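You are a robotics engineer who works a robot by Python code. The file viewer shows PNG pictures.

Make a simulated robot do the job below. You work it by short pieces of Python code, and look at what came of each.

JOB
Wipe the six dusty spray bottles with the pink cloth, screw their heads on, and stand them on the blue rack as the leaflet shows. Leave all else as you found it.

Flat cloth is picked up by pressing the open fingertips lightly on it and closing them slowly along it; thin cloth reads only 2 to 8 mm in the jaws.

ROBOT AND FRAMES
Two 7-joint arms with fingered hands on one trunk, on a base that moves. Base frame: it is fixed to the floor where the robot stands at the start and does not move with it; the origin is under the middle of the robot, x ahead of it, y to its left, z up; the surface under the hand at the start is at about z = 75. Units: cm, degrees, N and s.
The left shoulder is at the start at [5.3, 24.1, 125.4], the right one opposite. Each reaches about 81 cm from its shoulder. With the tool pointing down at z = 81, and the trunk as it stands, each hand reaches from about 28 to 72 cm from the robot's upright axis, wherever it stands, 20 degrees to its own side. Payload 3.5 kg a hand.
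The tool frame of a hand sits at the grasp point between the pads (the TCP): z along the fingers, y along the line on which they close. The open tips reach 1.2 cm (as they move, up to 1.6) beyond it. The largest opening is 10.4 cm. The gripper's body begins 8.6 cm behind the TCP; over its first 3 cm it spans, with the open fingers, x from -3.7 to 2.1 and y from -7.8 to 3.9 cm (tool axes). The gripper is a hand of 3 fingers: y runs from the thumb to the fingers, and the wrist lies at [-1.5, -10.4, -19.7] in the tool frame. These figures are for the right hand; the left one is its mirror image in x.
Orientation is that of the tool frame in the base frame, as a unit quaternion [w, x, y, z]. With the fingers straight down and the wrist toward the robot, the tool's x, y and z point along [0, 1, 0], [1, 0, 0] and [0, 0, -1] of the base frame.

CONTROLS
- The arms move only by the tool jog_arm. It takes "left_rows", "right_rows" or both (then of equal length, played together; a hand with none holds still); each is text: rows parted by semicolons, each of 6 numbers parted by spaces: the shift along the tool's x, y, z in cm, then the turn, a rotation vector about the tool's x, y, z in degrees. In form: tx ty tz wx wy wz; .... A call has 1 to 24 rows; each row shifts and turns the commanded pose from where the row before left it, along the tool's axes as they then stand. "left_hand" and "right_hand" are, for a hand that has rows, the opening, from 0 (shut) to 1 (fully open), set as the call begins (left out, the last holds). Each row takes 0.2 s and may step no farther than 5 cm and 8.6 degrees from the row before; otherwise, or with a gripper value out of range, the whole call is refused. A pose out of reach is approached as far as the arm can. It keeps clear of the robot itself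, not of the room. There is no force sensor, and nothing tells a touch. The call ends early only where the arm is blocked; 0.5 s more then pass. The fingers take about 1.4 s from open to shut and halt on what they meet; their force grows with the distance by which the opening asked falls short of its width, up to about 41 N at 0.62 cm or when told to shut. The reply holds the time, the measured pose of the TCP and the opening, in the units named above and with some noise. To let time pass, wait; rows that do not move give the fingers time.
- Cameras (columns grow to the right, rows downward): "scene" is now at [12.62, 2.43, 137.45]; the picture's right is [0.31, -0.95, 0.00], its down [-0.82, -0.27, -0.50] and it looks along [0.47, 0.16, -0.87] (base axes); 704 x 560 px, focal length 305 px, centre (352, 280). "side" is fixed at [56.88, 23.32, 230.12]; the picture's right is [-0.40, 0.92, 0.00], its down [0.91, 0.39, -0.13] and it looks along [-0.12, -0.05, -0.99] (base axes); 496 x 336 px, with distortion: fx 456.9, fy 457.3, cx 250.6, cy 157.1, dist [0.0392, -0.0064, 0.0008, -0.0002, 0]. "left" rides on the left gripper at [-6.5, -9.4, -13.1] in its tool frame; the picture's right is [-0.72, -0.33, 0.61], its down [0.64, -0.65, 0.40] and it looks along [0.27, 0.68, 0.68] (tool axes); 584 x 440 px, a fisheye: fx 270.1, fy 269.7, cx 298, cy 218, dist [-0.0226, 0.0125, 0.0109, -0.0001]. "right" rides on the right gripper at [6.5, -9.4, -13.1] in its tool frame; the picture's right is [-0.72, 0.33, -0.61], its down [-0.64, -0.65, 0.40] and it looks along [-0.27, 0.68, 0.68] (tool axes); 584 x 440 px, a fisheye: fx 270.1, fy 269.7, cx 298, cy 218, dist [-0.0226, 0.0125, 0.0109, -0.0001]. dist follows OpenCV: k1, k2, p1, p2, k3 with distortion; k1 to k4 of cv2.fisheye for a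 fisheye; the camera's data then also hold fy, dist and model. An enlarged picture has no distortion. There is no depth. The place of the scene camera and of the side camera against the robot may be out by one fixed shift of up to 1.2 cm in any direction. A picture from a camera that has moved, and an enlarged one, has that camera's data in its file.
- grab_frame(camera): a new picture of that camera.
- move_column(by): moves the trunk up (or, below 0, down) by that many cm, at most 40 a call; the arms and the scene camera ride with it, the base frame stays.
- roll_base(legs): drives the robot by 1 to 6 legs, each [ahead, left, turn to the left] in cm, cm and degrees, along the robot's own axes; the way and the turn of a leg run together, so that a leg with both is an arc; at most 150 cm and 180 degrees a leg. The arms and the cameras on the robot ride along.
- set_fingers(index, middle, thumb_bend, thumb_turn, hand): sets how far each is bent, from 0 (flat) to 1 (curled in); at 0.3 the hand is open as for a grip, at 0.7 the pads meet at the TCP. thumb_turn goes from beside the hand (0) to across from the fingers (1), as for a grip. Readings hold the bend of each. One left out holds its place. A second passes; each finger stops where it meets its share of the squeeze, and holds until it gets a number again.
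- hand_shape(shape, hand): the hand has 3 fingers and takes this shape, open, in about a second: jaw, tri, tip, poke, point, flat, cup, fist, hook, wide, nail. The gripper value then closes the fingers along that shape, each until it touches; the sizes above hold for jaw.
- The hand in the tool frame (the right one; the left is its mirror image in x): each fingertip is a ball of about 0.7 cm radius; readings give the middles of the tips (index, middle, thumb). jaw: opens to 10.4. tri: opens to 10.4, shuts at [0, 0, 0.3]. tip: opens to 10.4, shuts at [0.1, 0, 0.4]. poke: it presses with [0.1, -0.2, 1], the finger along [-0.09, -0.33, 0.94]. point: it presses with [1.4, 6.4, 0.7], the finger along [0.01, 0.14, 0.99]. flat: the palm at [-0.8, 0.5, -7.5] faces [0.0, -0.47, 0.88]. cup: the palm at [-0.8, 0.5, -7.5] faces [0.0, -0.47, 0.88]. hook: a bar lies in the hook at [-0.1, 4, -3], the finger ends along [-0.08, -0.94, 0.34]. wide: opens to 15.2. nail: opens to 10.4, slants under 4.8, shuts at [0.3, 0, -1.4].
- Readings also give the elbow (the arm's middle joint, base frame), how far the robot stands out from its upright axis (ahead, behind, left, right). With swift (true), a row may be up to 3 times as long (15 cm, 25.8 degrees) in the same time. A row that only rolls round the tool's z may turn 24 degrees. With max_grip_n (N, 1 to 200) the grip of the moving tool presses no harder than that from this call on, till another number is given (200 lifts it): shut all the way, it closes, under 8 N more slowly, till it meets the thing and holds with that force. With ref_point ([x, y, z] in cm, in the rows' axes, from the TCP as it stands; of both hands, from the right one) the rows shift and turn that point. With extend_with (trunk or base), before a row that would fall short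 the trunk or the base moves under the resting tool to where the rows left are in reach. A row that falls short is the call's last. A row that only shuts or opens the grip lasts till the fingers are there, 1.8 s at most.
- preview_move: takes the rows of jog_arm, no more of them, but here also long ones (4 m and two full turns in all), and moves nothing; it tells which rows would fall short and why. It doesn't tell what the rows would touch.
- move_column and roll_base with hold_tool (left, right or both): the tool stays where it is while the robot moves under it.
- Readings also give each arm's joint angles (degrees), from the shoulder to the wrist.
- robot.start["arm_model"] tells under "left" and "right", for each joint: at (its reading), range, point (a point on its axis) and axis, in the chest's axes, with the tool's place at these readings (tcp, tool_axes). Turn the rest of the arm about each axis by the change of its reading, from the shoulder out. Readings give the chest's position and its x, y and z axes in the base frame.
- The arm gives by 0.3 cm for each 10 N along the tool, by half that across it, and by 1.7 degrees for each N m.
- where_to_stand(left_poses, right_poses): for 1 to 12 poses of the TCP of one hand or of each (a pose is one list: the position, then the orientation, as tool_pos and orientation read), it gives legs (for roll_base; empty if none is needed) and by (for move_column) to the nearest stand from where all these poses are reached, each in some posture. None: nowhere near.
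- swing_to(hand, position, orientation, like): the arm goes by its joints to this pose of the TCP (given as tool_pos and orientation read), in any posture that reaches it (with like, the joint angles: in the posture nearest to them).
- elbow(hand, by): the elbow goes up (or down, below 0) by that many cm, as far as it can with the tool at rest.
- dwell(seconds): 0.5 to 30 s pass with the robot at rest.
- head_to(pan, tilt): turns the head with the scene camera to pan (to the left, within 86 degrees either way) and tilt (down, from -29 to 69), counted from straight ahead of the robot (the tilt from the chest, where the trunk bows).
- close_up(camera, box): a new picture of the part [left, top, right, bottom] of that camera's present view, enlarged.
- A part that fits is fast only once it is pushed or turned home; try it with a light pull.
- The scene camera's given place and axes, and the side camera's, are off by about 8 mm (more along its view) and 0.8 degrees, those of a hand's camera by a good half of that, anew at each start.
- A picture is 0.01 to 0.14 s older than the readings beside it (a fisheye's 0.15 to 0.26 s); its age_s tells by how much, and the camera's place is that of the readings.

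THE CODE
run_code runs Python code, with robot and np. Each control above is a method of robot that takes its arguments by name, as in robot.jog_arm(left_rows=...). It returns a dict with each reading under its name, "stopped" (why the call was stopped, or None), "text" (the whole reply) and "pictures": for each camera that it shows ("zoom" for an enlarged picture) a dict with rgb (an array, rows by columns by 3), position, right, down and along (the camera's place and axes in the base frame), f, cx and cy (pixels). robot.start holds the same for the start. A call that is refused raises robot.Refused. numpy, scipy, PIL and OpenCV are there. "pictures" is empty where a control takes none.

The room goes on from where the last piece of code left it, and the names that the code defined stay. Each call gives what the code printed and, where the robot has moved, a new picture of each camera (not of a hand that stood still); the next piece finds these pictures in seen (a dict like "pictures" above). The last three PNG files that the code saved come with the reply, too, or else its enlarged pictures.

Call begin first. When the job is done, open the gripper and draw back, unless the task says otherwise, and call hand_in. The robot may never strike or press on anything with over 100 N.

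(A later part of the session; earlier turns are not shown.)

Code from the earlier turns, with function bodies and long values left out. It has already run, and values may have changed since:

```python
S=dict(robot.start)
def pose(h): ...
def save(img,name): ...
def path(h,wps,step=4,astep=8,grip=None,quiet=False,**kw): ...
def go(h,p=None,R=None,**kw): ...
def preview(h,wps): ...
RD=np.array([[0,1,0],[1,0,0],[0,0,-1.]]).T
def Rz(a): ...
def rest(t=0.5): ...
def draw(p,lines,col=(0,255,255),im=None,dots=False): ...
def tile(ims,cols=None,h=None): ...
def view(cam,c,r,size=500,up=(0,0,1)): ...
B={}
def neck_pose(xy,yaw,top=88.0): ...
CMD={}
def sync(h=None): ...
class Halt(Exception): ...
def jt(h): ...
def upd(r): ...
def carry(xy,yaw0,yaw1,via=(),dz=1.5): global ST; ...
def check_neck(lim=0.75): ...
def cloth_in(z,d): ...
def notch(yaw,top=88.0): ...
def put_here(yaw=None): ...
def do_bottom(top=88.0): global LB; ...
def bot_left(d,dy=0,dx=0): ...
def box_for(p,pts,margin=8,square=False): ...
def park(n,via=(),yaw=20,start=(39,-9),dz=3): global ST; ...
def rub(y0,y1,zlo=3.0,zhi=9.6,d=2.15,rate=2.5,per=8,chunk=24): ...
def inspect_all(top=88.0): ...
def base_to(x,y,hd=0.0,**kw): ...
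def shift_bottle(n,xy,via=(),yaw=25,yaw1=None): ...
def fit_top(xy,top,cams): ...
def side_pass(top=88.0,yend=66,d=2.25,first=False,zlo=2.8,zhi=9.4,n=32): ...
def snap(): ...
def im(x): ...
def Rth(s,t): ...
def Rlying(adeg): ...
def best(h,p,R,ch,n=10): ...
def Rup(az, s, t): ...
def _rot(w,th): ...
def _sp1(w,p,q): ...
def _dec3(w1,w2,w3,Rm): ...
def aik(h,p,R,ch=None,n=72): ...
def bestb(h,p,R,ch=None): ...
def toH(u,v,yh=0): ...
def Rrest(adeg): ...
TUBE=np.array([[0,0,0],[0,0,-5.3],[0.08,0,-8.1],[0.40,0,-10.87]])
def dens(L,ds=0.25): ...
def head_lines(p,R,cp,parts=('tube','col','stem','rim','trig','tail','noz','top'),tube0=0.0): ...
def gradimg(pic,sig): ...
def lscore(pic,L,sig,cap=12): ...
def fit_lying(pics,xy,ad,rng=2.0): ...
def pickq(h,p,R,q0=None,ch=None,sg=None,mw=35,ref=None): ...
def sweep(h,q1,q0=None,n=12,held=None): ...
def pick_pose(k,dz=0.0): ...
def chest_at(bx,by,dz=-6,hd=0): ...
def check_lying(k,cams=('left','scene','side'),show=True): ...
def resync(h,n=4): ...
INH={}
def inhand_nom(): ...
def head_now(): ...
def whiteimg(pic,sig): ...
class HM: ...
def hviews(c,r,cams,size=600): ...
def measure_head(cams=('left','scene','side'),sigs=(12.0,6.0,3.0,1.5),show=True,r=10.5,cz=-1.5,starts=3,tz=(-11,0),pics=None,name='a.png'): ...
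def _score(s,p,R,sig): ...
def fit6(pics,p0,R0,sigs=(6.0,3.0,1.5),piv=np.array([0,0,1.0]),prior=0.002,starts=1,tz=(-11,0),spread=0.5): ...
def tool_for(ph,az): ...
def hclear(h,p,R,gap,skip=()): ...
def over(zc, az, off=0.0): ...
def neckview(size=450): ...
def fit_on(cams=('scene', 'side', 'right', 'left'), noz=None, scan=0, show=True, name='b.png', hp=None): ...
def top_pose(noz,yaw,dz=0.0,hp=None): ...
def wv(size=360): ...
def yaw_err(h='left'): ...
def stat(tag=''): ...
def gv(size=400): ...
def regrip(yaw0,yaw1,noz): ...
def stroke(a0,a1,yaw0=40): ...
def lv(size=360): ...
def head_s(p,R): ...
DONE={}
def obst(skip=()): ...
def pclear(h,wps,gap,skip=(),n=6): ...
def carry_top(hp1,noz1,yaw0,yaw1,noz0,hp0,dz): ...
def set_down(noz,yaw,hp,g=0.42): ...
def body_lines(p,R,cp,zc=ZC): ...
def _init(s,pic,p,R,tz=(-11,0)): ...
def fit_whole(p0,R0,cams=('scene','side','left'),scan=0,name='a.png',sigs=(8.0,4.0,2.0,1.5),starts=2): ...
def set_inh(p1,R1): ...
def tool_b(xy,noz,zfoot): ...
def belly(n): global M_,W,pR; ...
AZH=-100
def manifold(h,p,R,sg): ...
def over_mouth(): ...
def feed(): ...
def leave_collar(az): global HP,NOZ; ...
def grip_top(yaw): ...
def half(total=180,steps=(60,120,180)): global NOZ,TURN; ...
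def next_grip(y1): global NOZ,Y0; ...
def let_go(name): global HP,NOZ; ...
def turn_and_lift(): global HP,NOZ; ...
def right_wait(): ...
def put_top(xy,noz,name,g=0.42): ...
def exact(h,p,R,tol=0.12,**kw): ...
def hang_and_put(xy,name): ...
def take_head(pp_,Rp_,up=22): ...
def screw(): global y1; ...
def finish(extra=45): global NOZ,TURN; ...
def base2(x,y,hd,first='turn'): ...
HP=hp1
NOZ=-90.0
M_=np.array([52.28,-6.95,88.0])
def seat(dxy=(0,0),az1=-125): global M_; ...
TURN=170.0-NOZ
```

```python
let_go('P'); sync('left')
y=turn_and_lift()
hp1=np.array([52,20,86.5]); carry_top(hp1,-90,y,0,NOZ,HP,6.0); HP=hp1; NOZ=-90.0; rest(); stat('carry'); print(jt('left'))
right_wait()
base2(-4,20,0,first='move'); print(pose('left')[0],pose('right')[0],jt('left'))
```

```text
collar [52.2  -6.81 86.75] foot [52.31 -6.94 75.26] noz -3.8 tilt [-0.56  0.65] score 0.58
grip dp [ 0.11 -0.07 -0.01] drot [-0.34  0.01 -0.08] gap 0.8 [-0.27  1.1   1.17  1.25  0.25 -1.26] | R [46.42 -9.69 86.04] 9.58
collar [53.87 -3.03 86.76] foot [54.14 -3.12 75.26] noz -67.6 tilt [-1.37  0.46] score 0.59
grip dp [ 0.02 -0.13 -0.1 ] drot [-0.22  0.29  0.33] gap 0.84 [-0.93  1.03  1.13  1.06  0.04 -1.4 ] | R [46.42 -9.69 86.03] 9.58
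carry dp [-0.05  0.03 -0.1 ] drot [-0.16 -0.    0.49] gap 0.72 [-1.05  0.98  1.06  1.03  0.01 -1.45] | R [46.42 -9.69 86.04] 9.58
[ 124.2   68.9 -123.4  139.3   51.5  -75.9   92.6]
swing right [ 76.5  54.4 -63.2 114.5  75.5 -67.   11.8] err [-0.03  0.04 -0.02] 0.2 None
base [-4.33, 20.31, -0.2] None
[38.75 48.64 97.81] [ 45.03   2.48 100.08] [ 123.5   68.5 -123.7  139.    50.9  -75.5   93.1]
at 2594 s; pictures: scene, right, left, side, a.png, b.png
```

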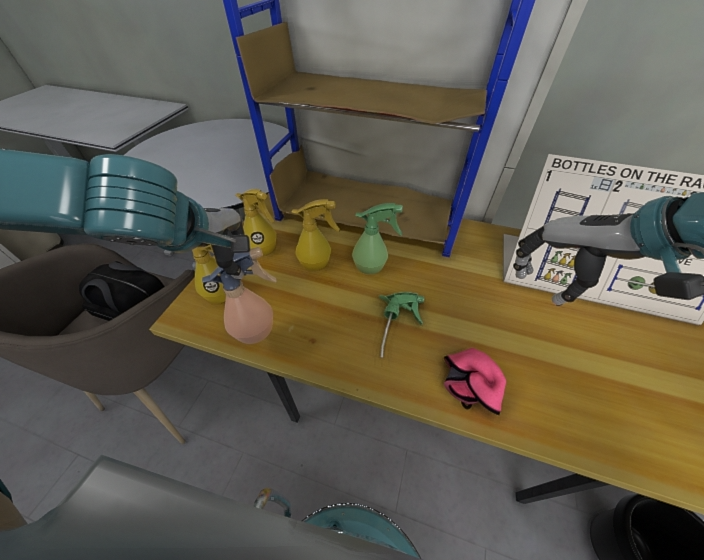

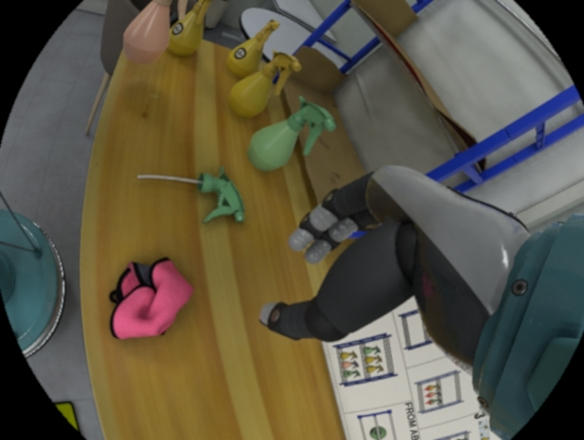

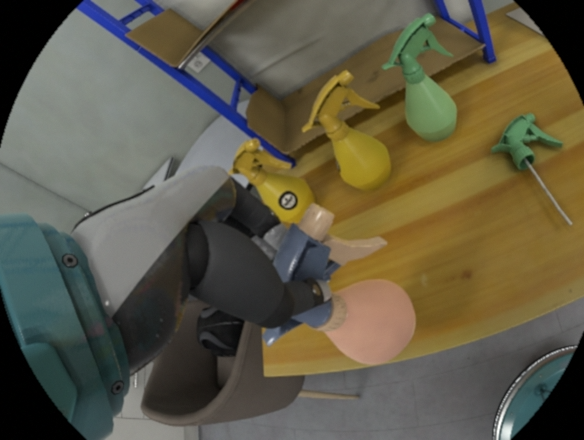

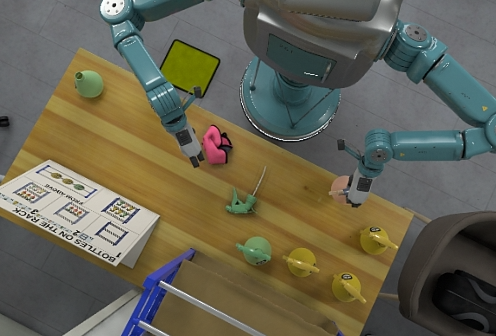

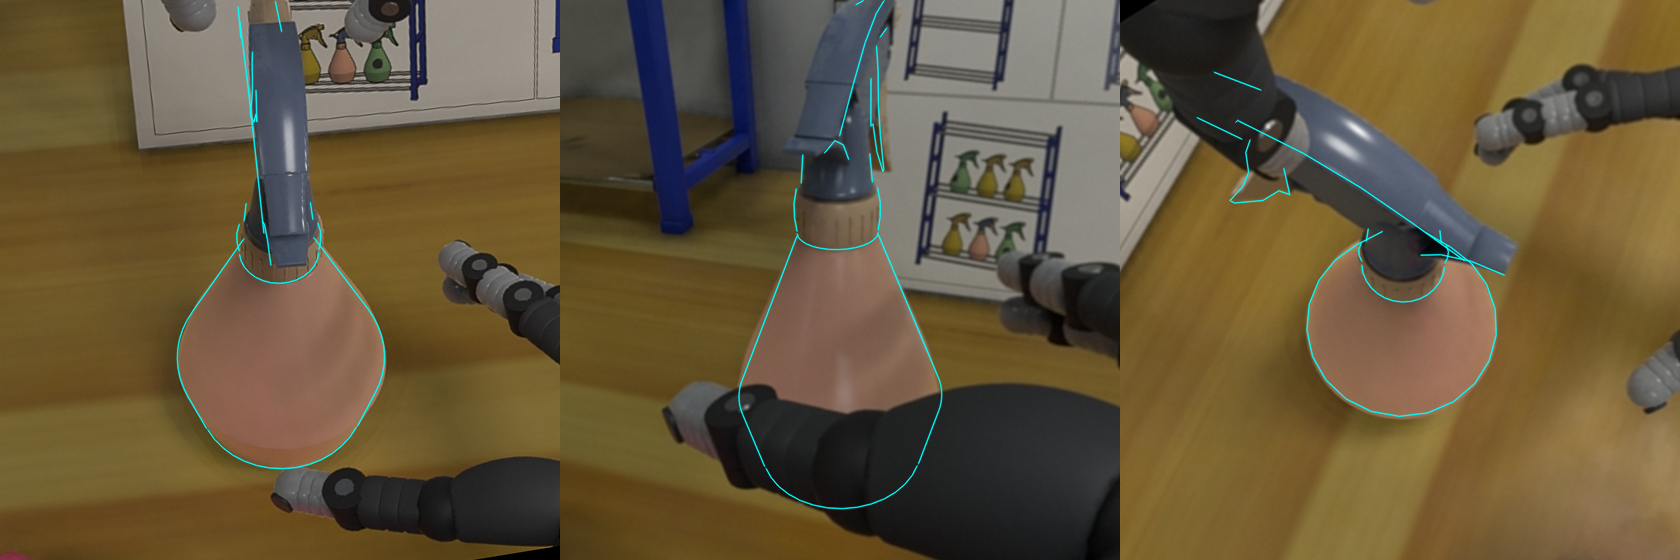

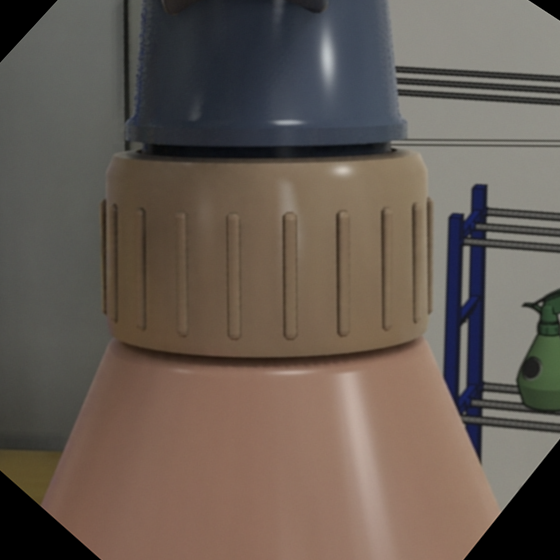

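```python
wps=[top_pose(-90,0,6,np.array([48,49,86.5])),top_pose(-90,0,3,np.array([48,49,86.5]))]
path('left',wps,step=3,quiet=True); stat('carry')
hang_and_put((48,49),'P')
pp_,Rp_=pick_pose('g1')
for b_ in ((3,1.8,-6,-15),(3,1.8,-6,-25),(3,1.8,-6,0),(-4,1.8,-6,-15),(-4,1.8,-6,0),(-8,1.8,-6,-25)):
    print(b_,bestb('left',pp_,Rp_,chest_at(*b_)),bestb('left',pp_+[0,0,10],Rp_,chest_at(*b_)))
```

```text
carry dp [0.11 0.06 0.06] drot [0.   0.   0.32] gap 0.83 [-0.2   1.18  1.17  0.85 -0.08 -1.31] | R [ 45.01   2.5  100.1 ] 4.36
collar [47.19 49.   90.09] foot [46.77 48.72 78.6 ] noz -82.1 tilt [2.12 1.38] score 0.57
down [-0.05 -0.09  0.41]
collar [48.04 49.05 86.49] foot [48.11 48.98 74.99] noz -95.2 tilt [-0.34  0.35] score 0.57
(3, 1.8, -6, -15) {-1: (12, [69, 44, -96, 94, 55, -102, 159]), 1: (24, [87, 39, -122, 94, -110, 88, -13])} {-1: (8, [91, 48, -107, 107, 70, -106, 163]), 1: (19, [105, 43, -127, 107, -100, 94, -13])}
(3, 1.8, -6, -25) {-1: (10, [16, -11, 22, 104, -52, -104, 75]), 1: (24, [84, 55, -120, 104, -114, 90, -9])} {-1: (5, [84, 65, -100, 117, 67, -108, 166]), 1: (15, [108, 60, -131, 117, -103, 96, -9])}
(3, 1.8, -6, 0) {-1: (18, [82, 19, -112, 76, 65, -94, 153]), 1: (24, [87, 16, -122, 76, -106, 88, -24])} {-1: (15, [99, 21, -119, 89, 79, -96, 156]), 1: (22, [103, 19, -124, 89, -97, 92, -23])}
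(-4, 1.8, -6, -15) {-1: (21, [80, 36, -108, 75, 64, -92, 150]), 1: (26, [86, 33, -120, 75, -107, 86, -27])} {-1: (19, [100, 39, -119, 88, 77, -95, 152]), 1: (21, [103, 38, -125, 88, -99, 92, -26])}
(-4, 1.8, -6, 0) {-1: (28, [83, 7, -118, 49, 72, -86, 138]), 1: (28, [83, 7, -118, 49, -107, 86, -41])} {-1: (22, [98, 13, -121, 66, 81, -92, 141]), 1: (22, [98, 13, -121, 66, -98, 92, -38])}
(-8, 1.8, -6, -25) {-1: (23, [77, 48, -104, 75, 63, -90, 148]), 1: (28, [85, 46, -118, 75, -108, 84, -29])} {-1: (20, [104, 51, -126, 89, 78, -92, 150]), 1: (20, [104, 51, -126, 89, -101, 92, -29])}
at 2603 s; pictures: scene, left, side, b.png, a.png
```

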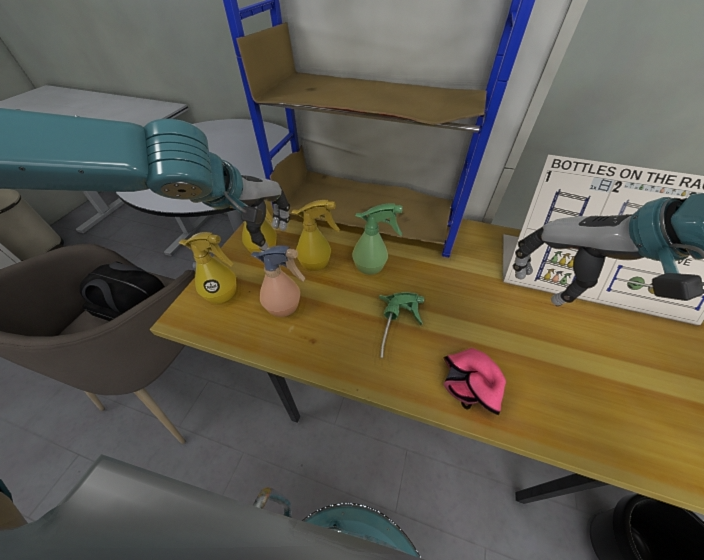

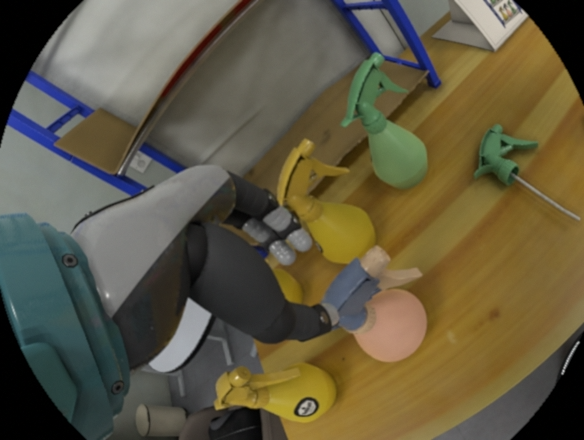

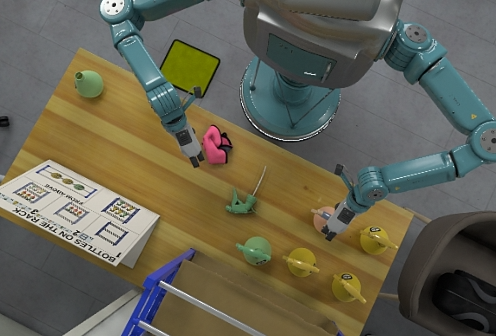

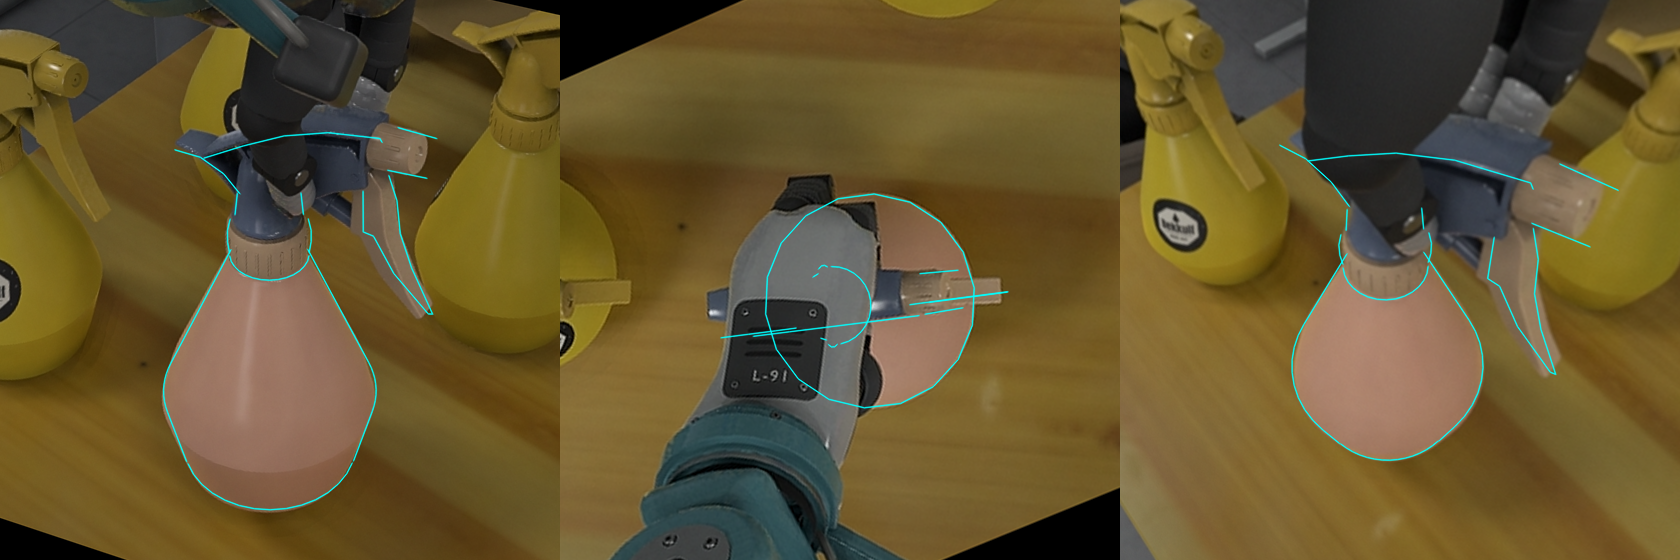

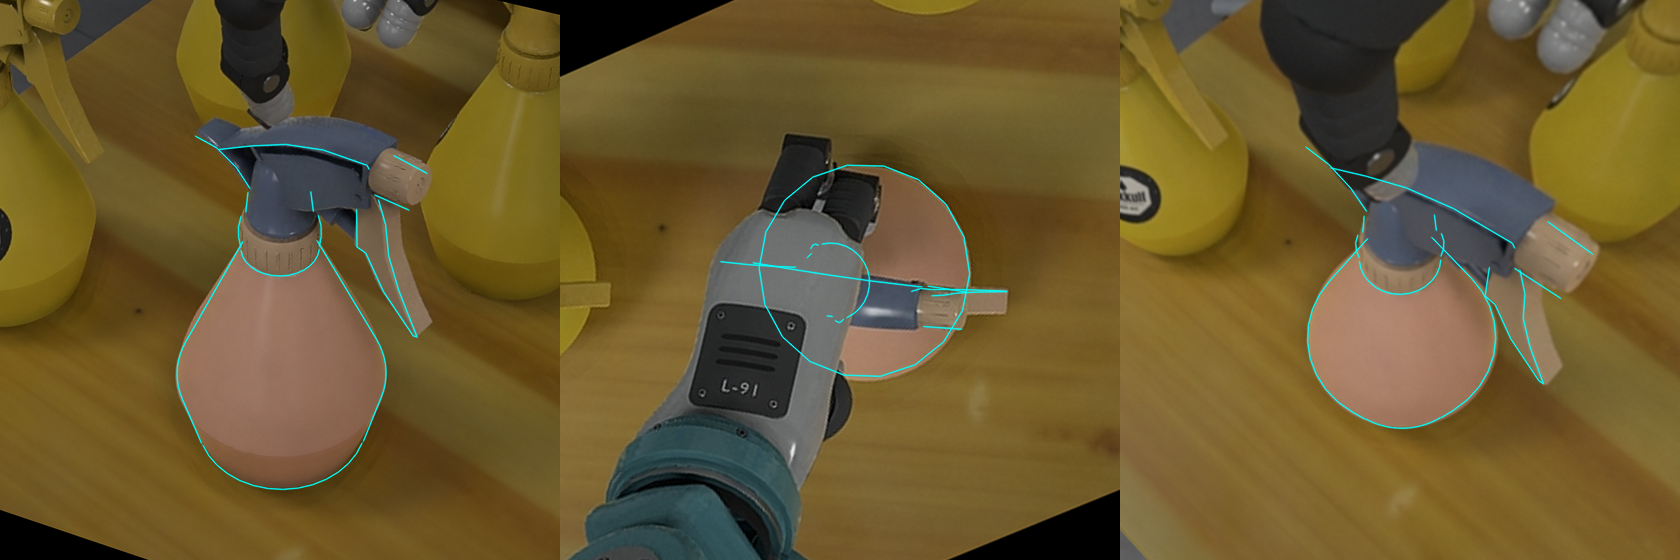

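```python
go('left',(50,44,101),RD,quiet=True)
base2(-4,2,0); print(pose('left')[0],jt('left'))
wps=[((51,24,93),Rz(30)@RD),(pp_+[0,0,10],Rz(-15)@Rp_),(pp_+[0,0,7],Rp_)]
print(pclear('left',wps+[(pp_,Rp_)],4.8),preview('left',wps+[(pp_,Rp_)]))
path('left',wps,grip=0.46); rest(); print(jt('left'),S['left_elbow'])
check_lying('g1')
```

```text
base [-3.79, 2.47, -0.2] None
[ 50.26  26.13 100.98] [ 120.6   52.6 -116.9  112.9   64.5  -59.8   69.6]
{} every row is in reach
left fingertips at the last pose, as now bent (base frame): [[52.5, 26.3, 76.1], [50.8, 26.4, 76.2], [51.6, 20.4, 76.2]]
left at [51.68 23.59 83.56] err [-0.15  0.17  0.08] ang 0.4 gap 4.67
[  90.1   14.1 -112.3   64.3   72.   -95.4  141.6] [32.57, 30.77, 115.19]
left [50.5  23.53] -2.8 0.48
scene [50.25 23.44] -2.9 0.67
side [50.28 23.5 ] -2.7 0.38
at 2610 s; pictures: scene, right, left, side, a.png
```

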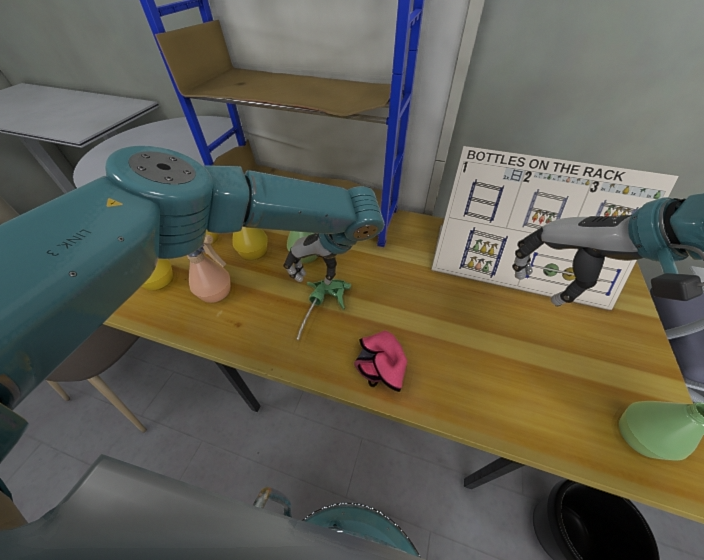

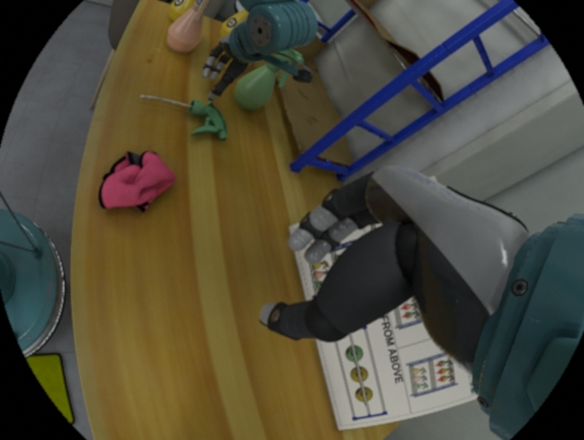

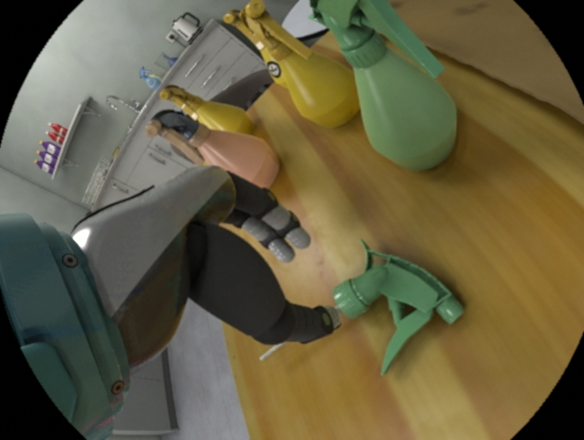

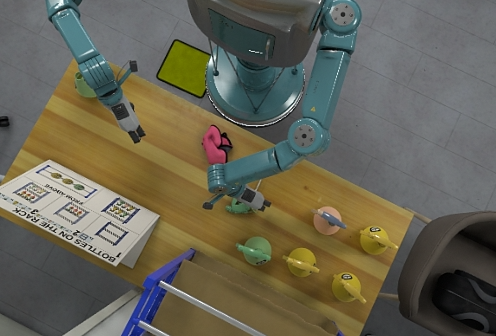

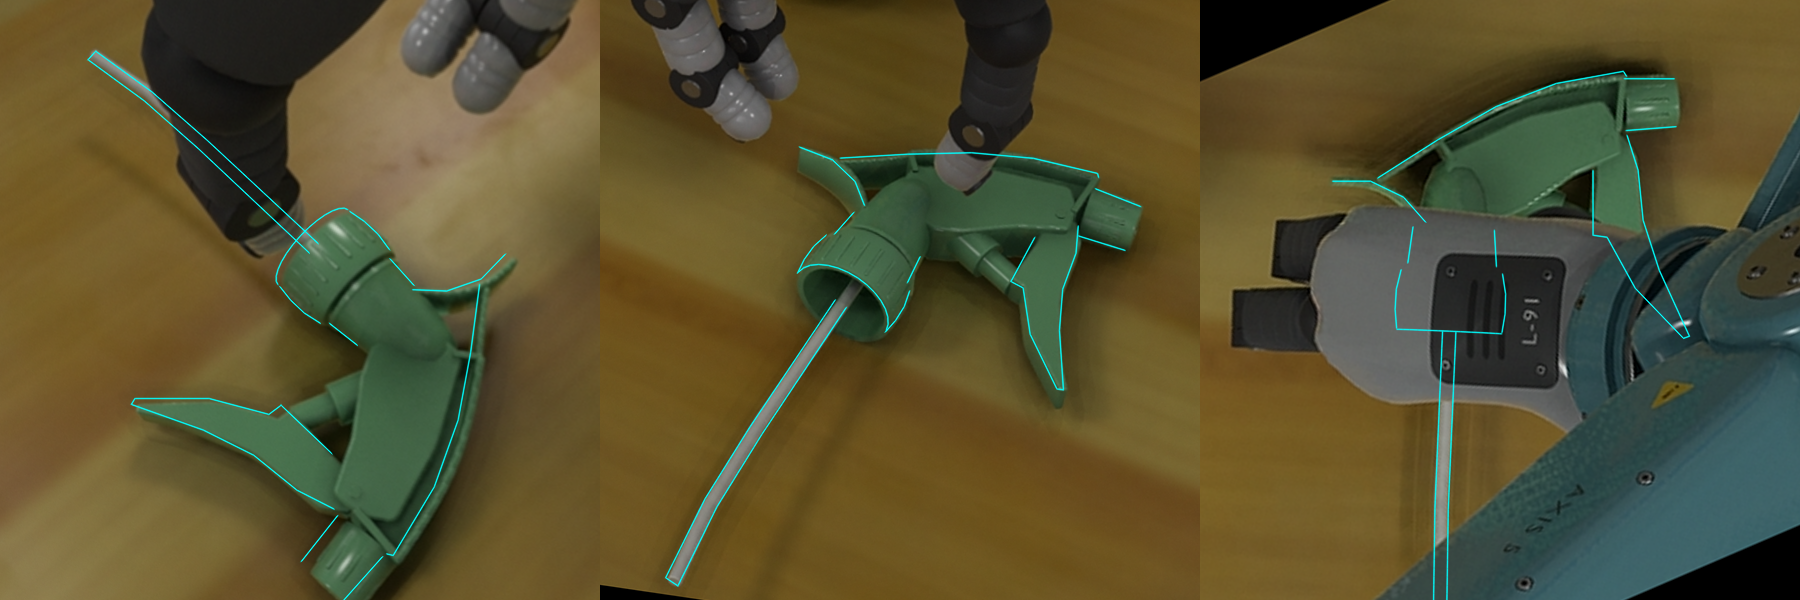

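```python
take_head(pp_+[0.3,-0.12,0],Rp_,up=10)
INH['p']=np.array([1.6,-0.1,0.0])
path('left',[((50,24,93),Rz(35)@RD),((46,26,100),Rz(5)@RD)],quiet=True); rest(); print(jt('left'))
pics=measure_head(starts=3)
base2(3,1.8,-15); print(pose('left')[0],pose('right')[0])
go('left',(54,18,99),Rz(-10)@RD,quiet=True); print(jt('left'),S['left_elbow'])
dz=106-S['left_elbow'][2]
if dz<-2: r=robot.elbow(hand='left',by=float(dz)); upd(r); print(jt('left'),S['left_elbow'])
go('left',*tool_for((52,14,101),-105),quiet=True); print(jt('left'),S['left_elbow'],S['left_finger_gap'])
print(preview('right',[neck_pose(B['G2'],25,93),neck_pose(B['G2'],25),neck_pose((48,-25),25),neck_pose((52,-6.5),25)]))
```

```text
left at [52.18 23.35 76.73] err [ 0.05  0.05 -0.  ] ang 0.1 gap 4.67
2.53 [[-0.6, 1.39, 0.25], [1.09, 1.93, 0.35], [-0.03, -2.2, 0.26]]
2.19 [[-0.6, 1.27, 0.39], [1.09, 1.85, 0.36], [-0.03, -2.2, 0.26]]
[ 119.2   55.9 -116.6  123.4   57.9  -66.7   81.7]
in hand [ 2.07 -0.32  0.46] rot from nominal [1.4  4.25 5.99] moved [-0.26  0.45 -0.46] score 0.96
base [3.08, 1.94, -14.7] None
[ 57.19  11.92 100.16] [ 46.   -27.93  99.91]
[ 121.4   71.8 -118.5  133.4   55.1  -67.2   74.9] [33.82, 47.21, 123.13]
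[ 41.2  58.2 -25.1 133.3  46.2 -95.5  52.1] [33.53, 44.55, 106.86]
[  7.5  35.9  14.3 103.9 113.7 -65.6  26. ] [23.08, 40.22, 95.4] 2.21
every row is in reach
right fingertips at the last pose, as now bent (base frame): [[54.1, -4.8, 87.2], [54.9, -6.3, 87.2], [49.1, -7.8, 87.4]]
at 2630 s; pictures: scene, right, left, side, a.png
```

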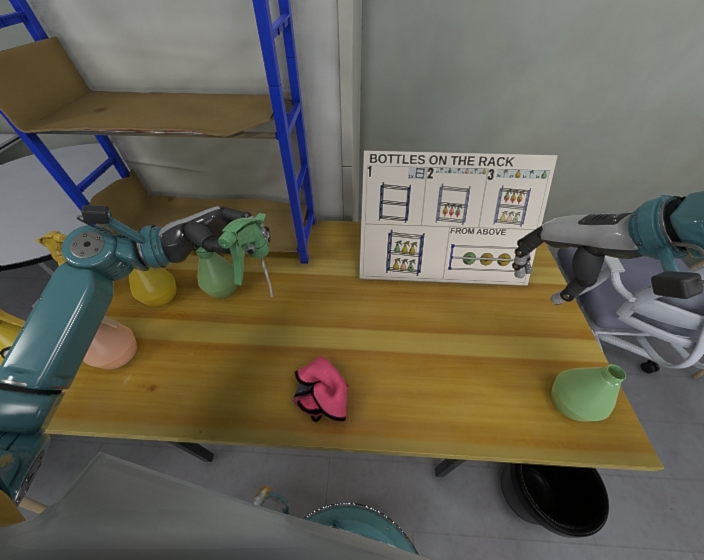

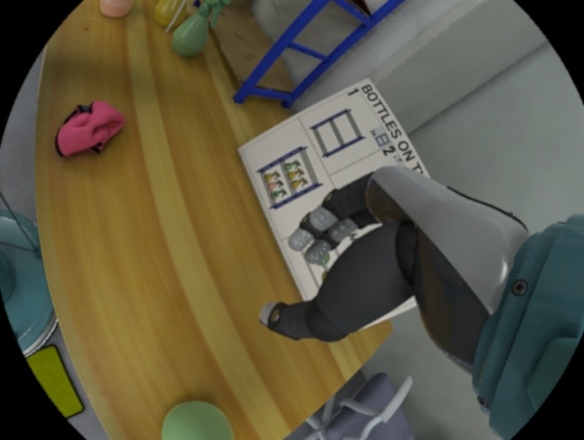

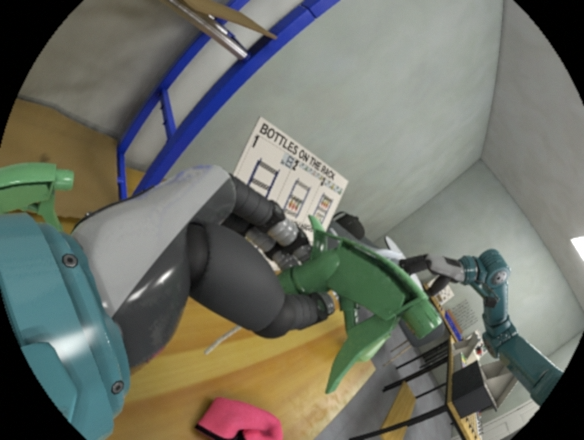

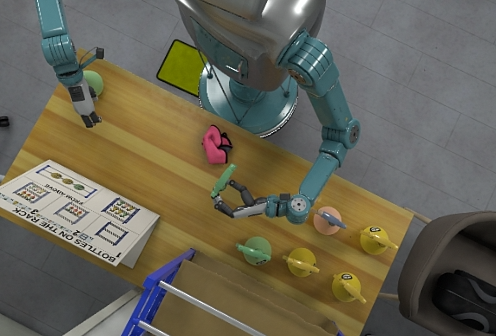

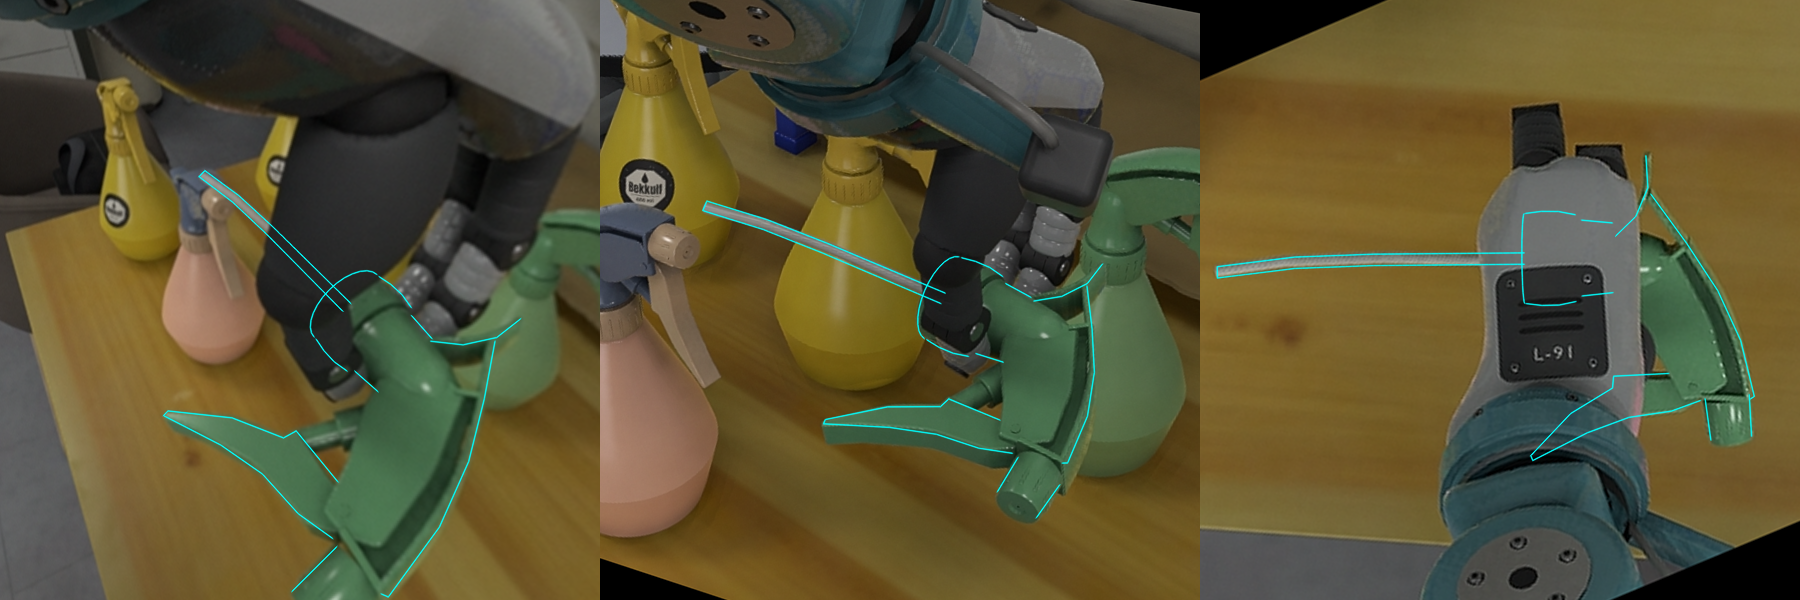

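```python
print(B,DONE)
print(pose('left'),pose('right'))
```

```text
{'Y1': array([47.79, 65.39, 88.  ]), 'G1': array([65.95, 31.71, 88.  ]), 'Y2': array([65.14, 62.38, 88.  ]), 'G2': array([ 37.4 , -42.15,  88.  ]), 'P': array([48.08, 49.02, 88.  ]), 'Y3': array([63.58, 46.25, 88.  ])} {'Y3': np.float64(-87.94431367379663), 'Y2': np.float64(-108.50184464773969), 'G1': np.float64(-88.69435481100085), 'Y1': np.float64(-92.2516563073908), 'P': np.float64(-95.17467804781784)}
(array([ 52.43,  14.2 , 103.04]), array([[-0.06,  0.93, -0.36],
       [ 0.05, -0.36, -0.93],
       [-1.  , -0.08, -0.02]])) (array([ 45.99, -27.93,  99.91]), array([[-0.51,  0.86, -0.  ],
       [ 0.86,  0.51,  0.01],
       [ 0.01,  0.  , -1.  ]]))
at 2630 s; pictures: none, as the robot has not moved
```

```python
im=shift_bottle('G2',(52.3,-6.5),via=[(48,-25)],yaw=25); save(im,'a.png')
```

```text
G2 found [ 37.4 -42.1  88. ] shift [0.   0.05]
notch 2638.1 gap 1.97 tips [[0.71, 1.85, 0.52], [-1.17, 1.9, 0.4], [-0.29, -1.59, 0.43]] bend [0.61, 0.61, 0.68, 1.0] err [-0.03 -0.05  0.11]
G2 now [52.3 -6.4 88. ]
at 2647 s; pictures: scene, right, side, f.png, a.png
```

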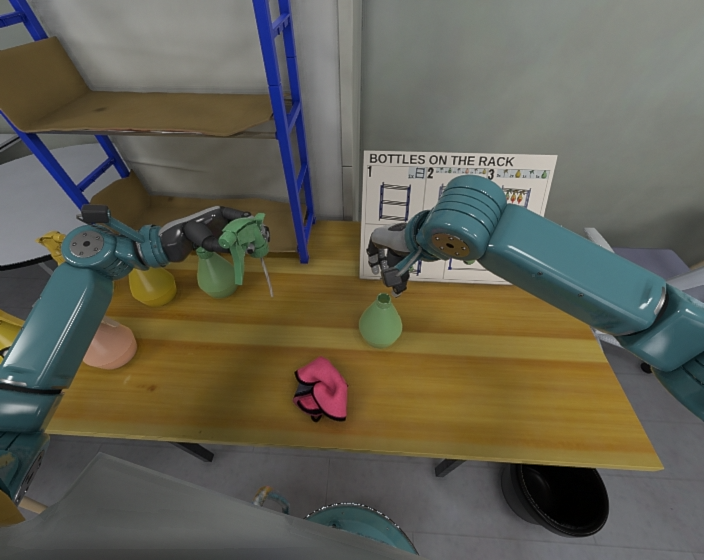

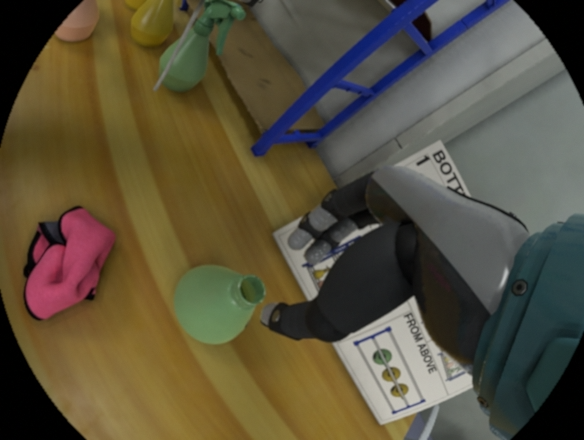

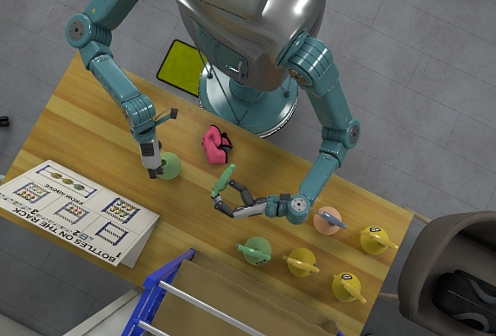

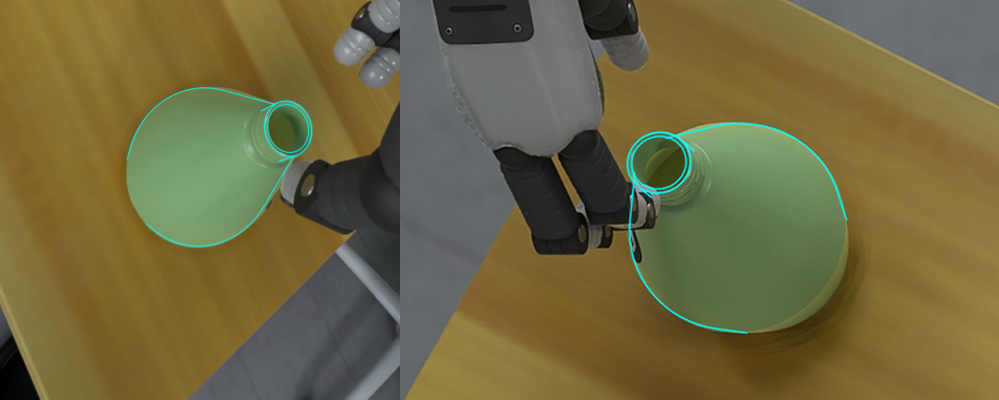

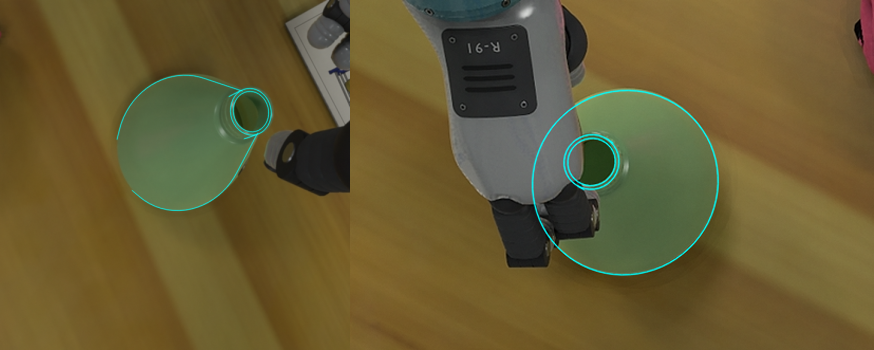

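```python
belly('G2')
pics=measure_head(cams=('left','scene','side','right'),starts=5,cz=-2,r=11.5)
ph,Rh=head_now(); print(ph,Rh[:,2],ph+Rh@TUBE[-1], S['left_finger_gap'])
```

```text
[ 43.39  30.3  -74.53 122.88 152.23  63.11 -27.41] 11.771326773658188 94.91317119930093
swing right [ 42.   30.1 -72.9 123.2 152.5  62.5 -29. ] err [-0.01  0.01  0.05] 0.2 None
bottle [52.3 -6.5 88. ]
right at [52.37 -6.4  79.11] err [0.07 0.05 0.11] ang 0.2 gap 9.58
8.66 [[0.64, 4.87, 0.44], [-1.27, 4.92, 0.41], [-0.04, -4.87, 0.43]] [ 31.3  16.8 -75.6  82.4 118.8  43.    1.3]
rim [52.35 -6.65 88.  ] low [52.3  -6.65 88.  ]
in hand [ 2.26 -0.16  0.39] rot from nominal [ 1.27  3.5  10.05] moved [ 0.16  0.01 -0.2 ] score 0.61
[ 52.09  14.06 100.75] [ 0.01 -0.01  1.  ] [51.58 14.24 89.89] 2.23
at 2666 s; pictures: scene, right, side
```

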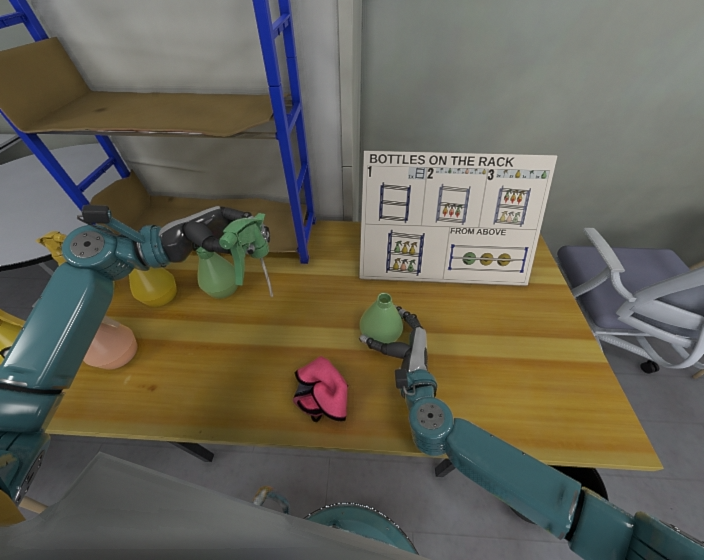

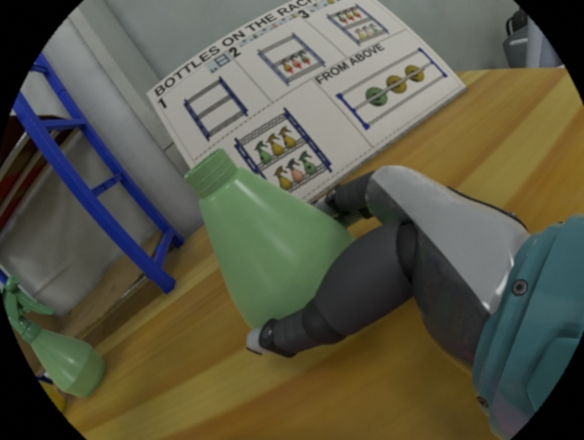

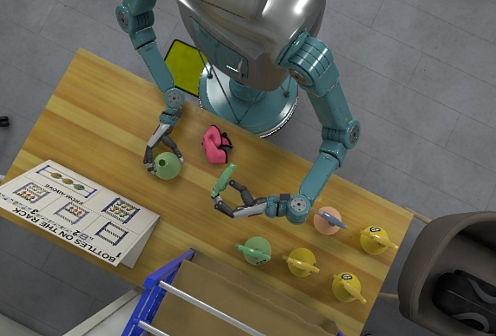

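```python
save(tile([draw(pic,head_lines(ph,Rh,pic['position'])) for pic in pics],2),'b.png')
```

```text
at 2666 s; pictures: b.png
```

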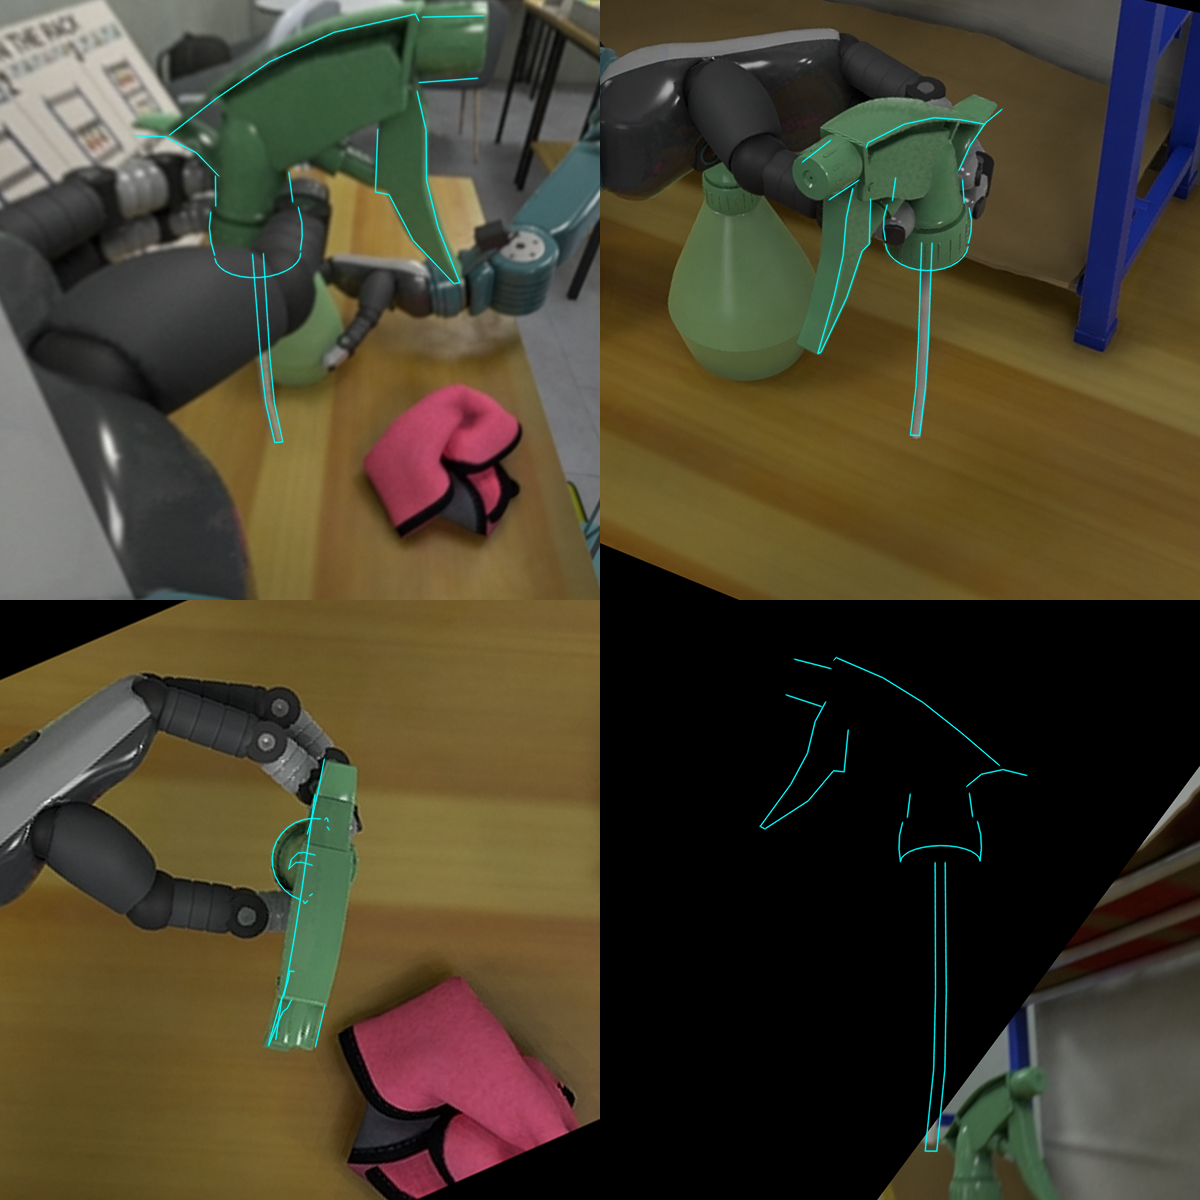

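```python
print(preview('left',[over(102,AZH,0.4),over(100.2,AZH,0.4),over(88.6,AZH,0),over(86.8,-125,0)]))
a=over_mouth()
```

```text
every row is in reach
left fingertips at the last pose, as now bent (base frame): [[53.6, -7.8, 89.6], [53.9, -8.0, 87.9], [51.1, -5.3, 89.2]]
[ 22.7  20.9 -15.1 106.2  84.3 -44.7  41.3] [28.0, 30.54, 92.77]
in hand [ 2.34 -0.38  0.26] rot from nominal [ 1.16  3.22 10.94] moved [-0.16  0.2  -0.07] score 0.65
tip [52.15 -6.5  89.23] axis [ 0.01 -0.    1.  ]
rim [52.25 -6.75 88.  ] [52.35 -6.65 88.  ]
at 2669 s; pictures: scene, left, side, b.png
```

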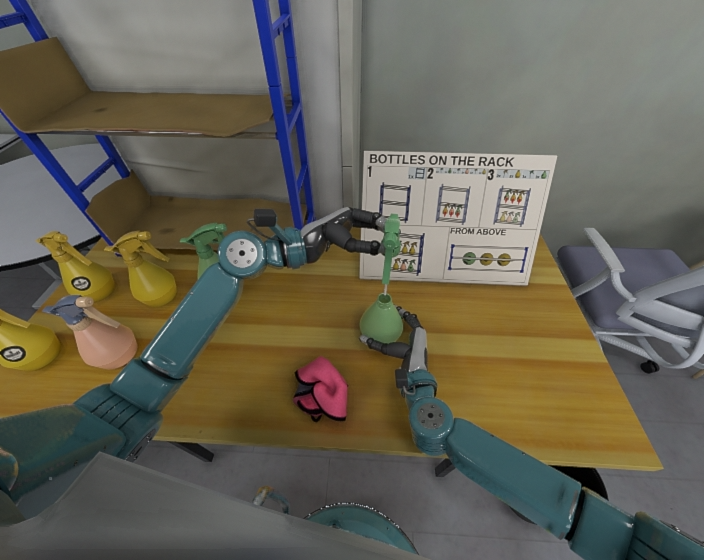

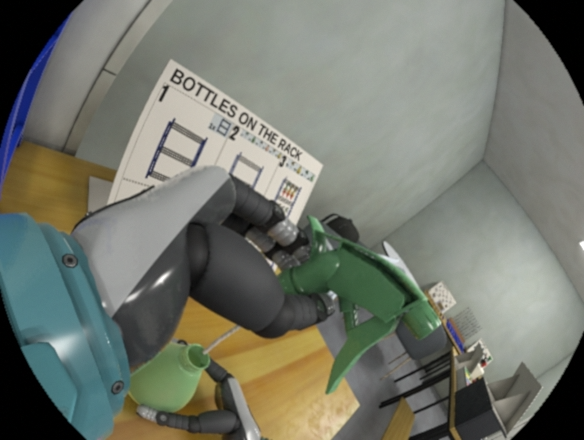

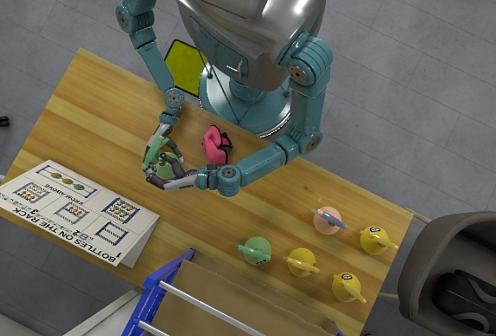

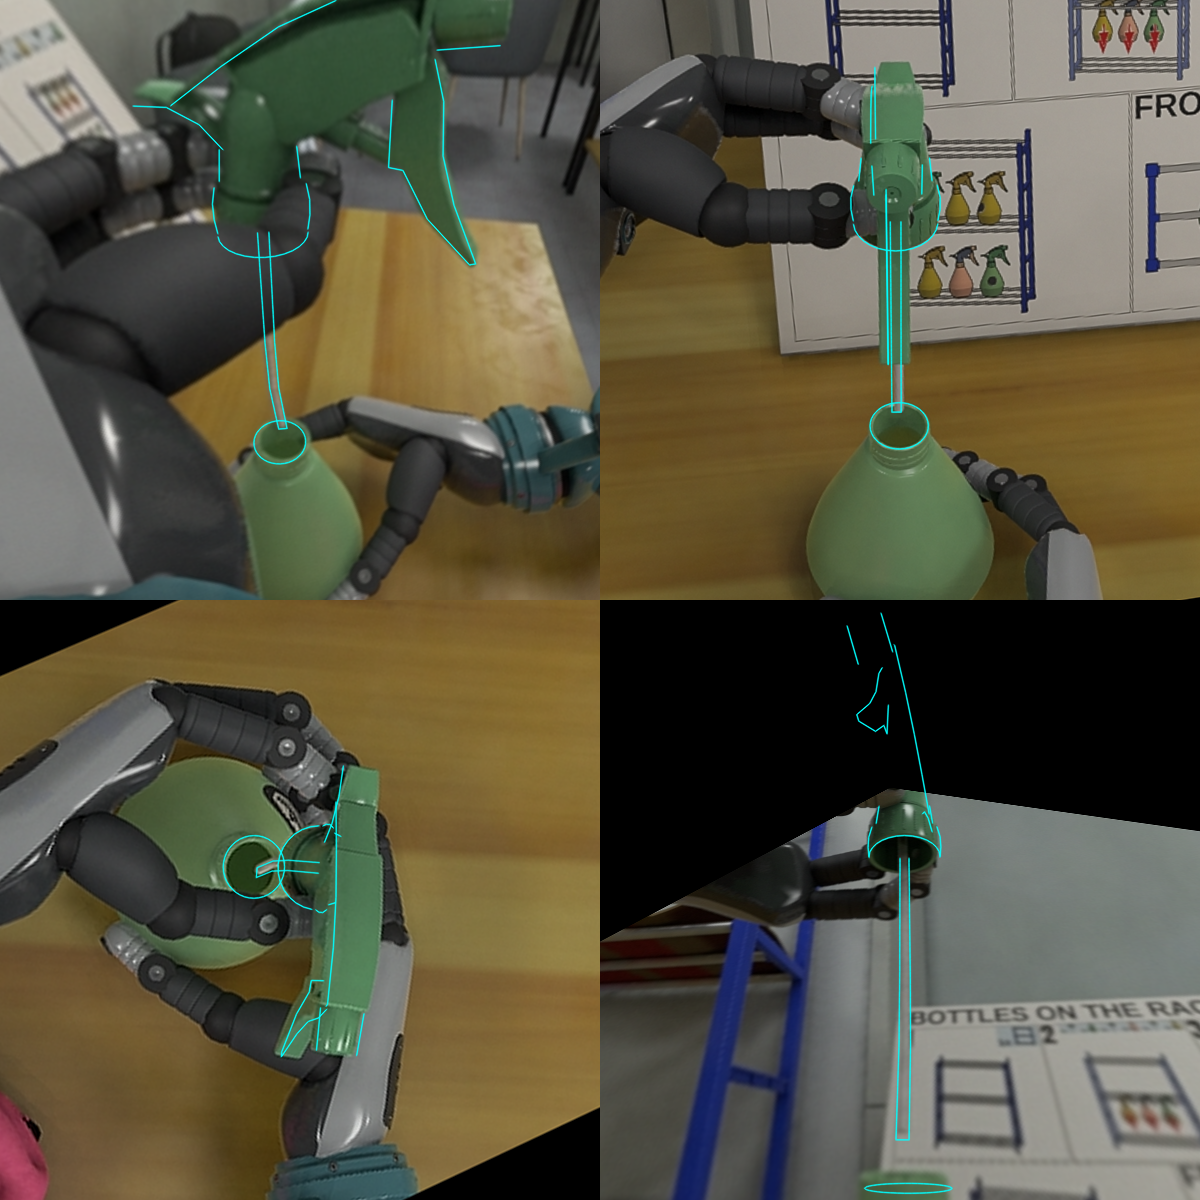

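```python
M_=np.array([52.3,-6.7,88.]); feed()
```

```text
[ 17.4  13.9 -13.1  87.5  98.3 -47.3   9.7] [24.81, 27.8, 90.95] [-0.07  0.01 -0.18]
in hand [ 2.33 -0.2   0.22] rot from nominal [3.11 3.09 9.08] moved [ 0.18 -0.03  0.  ] score 0.56
collar [52.34 -6.69 88.42] axis [-0.    0.01  1.  ] mouth [52.3 -6.7 88. ]
at 2673 s; pictures: scene, left, side, b.png
```

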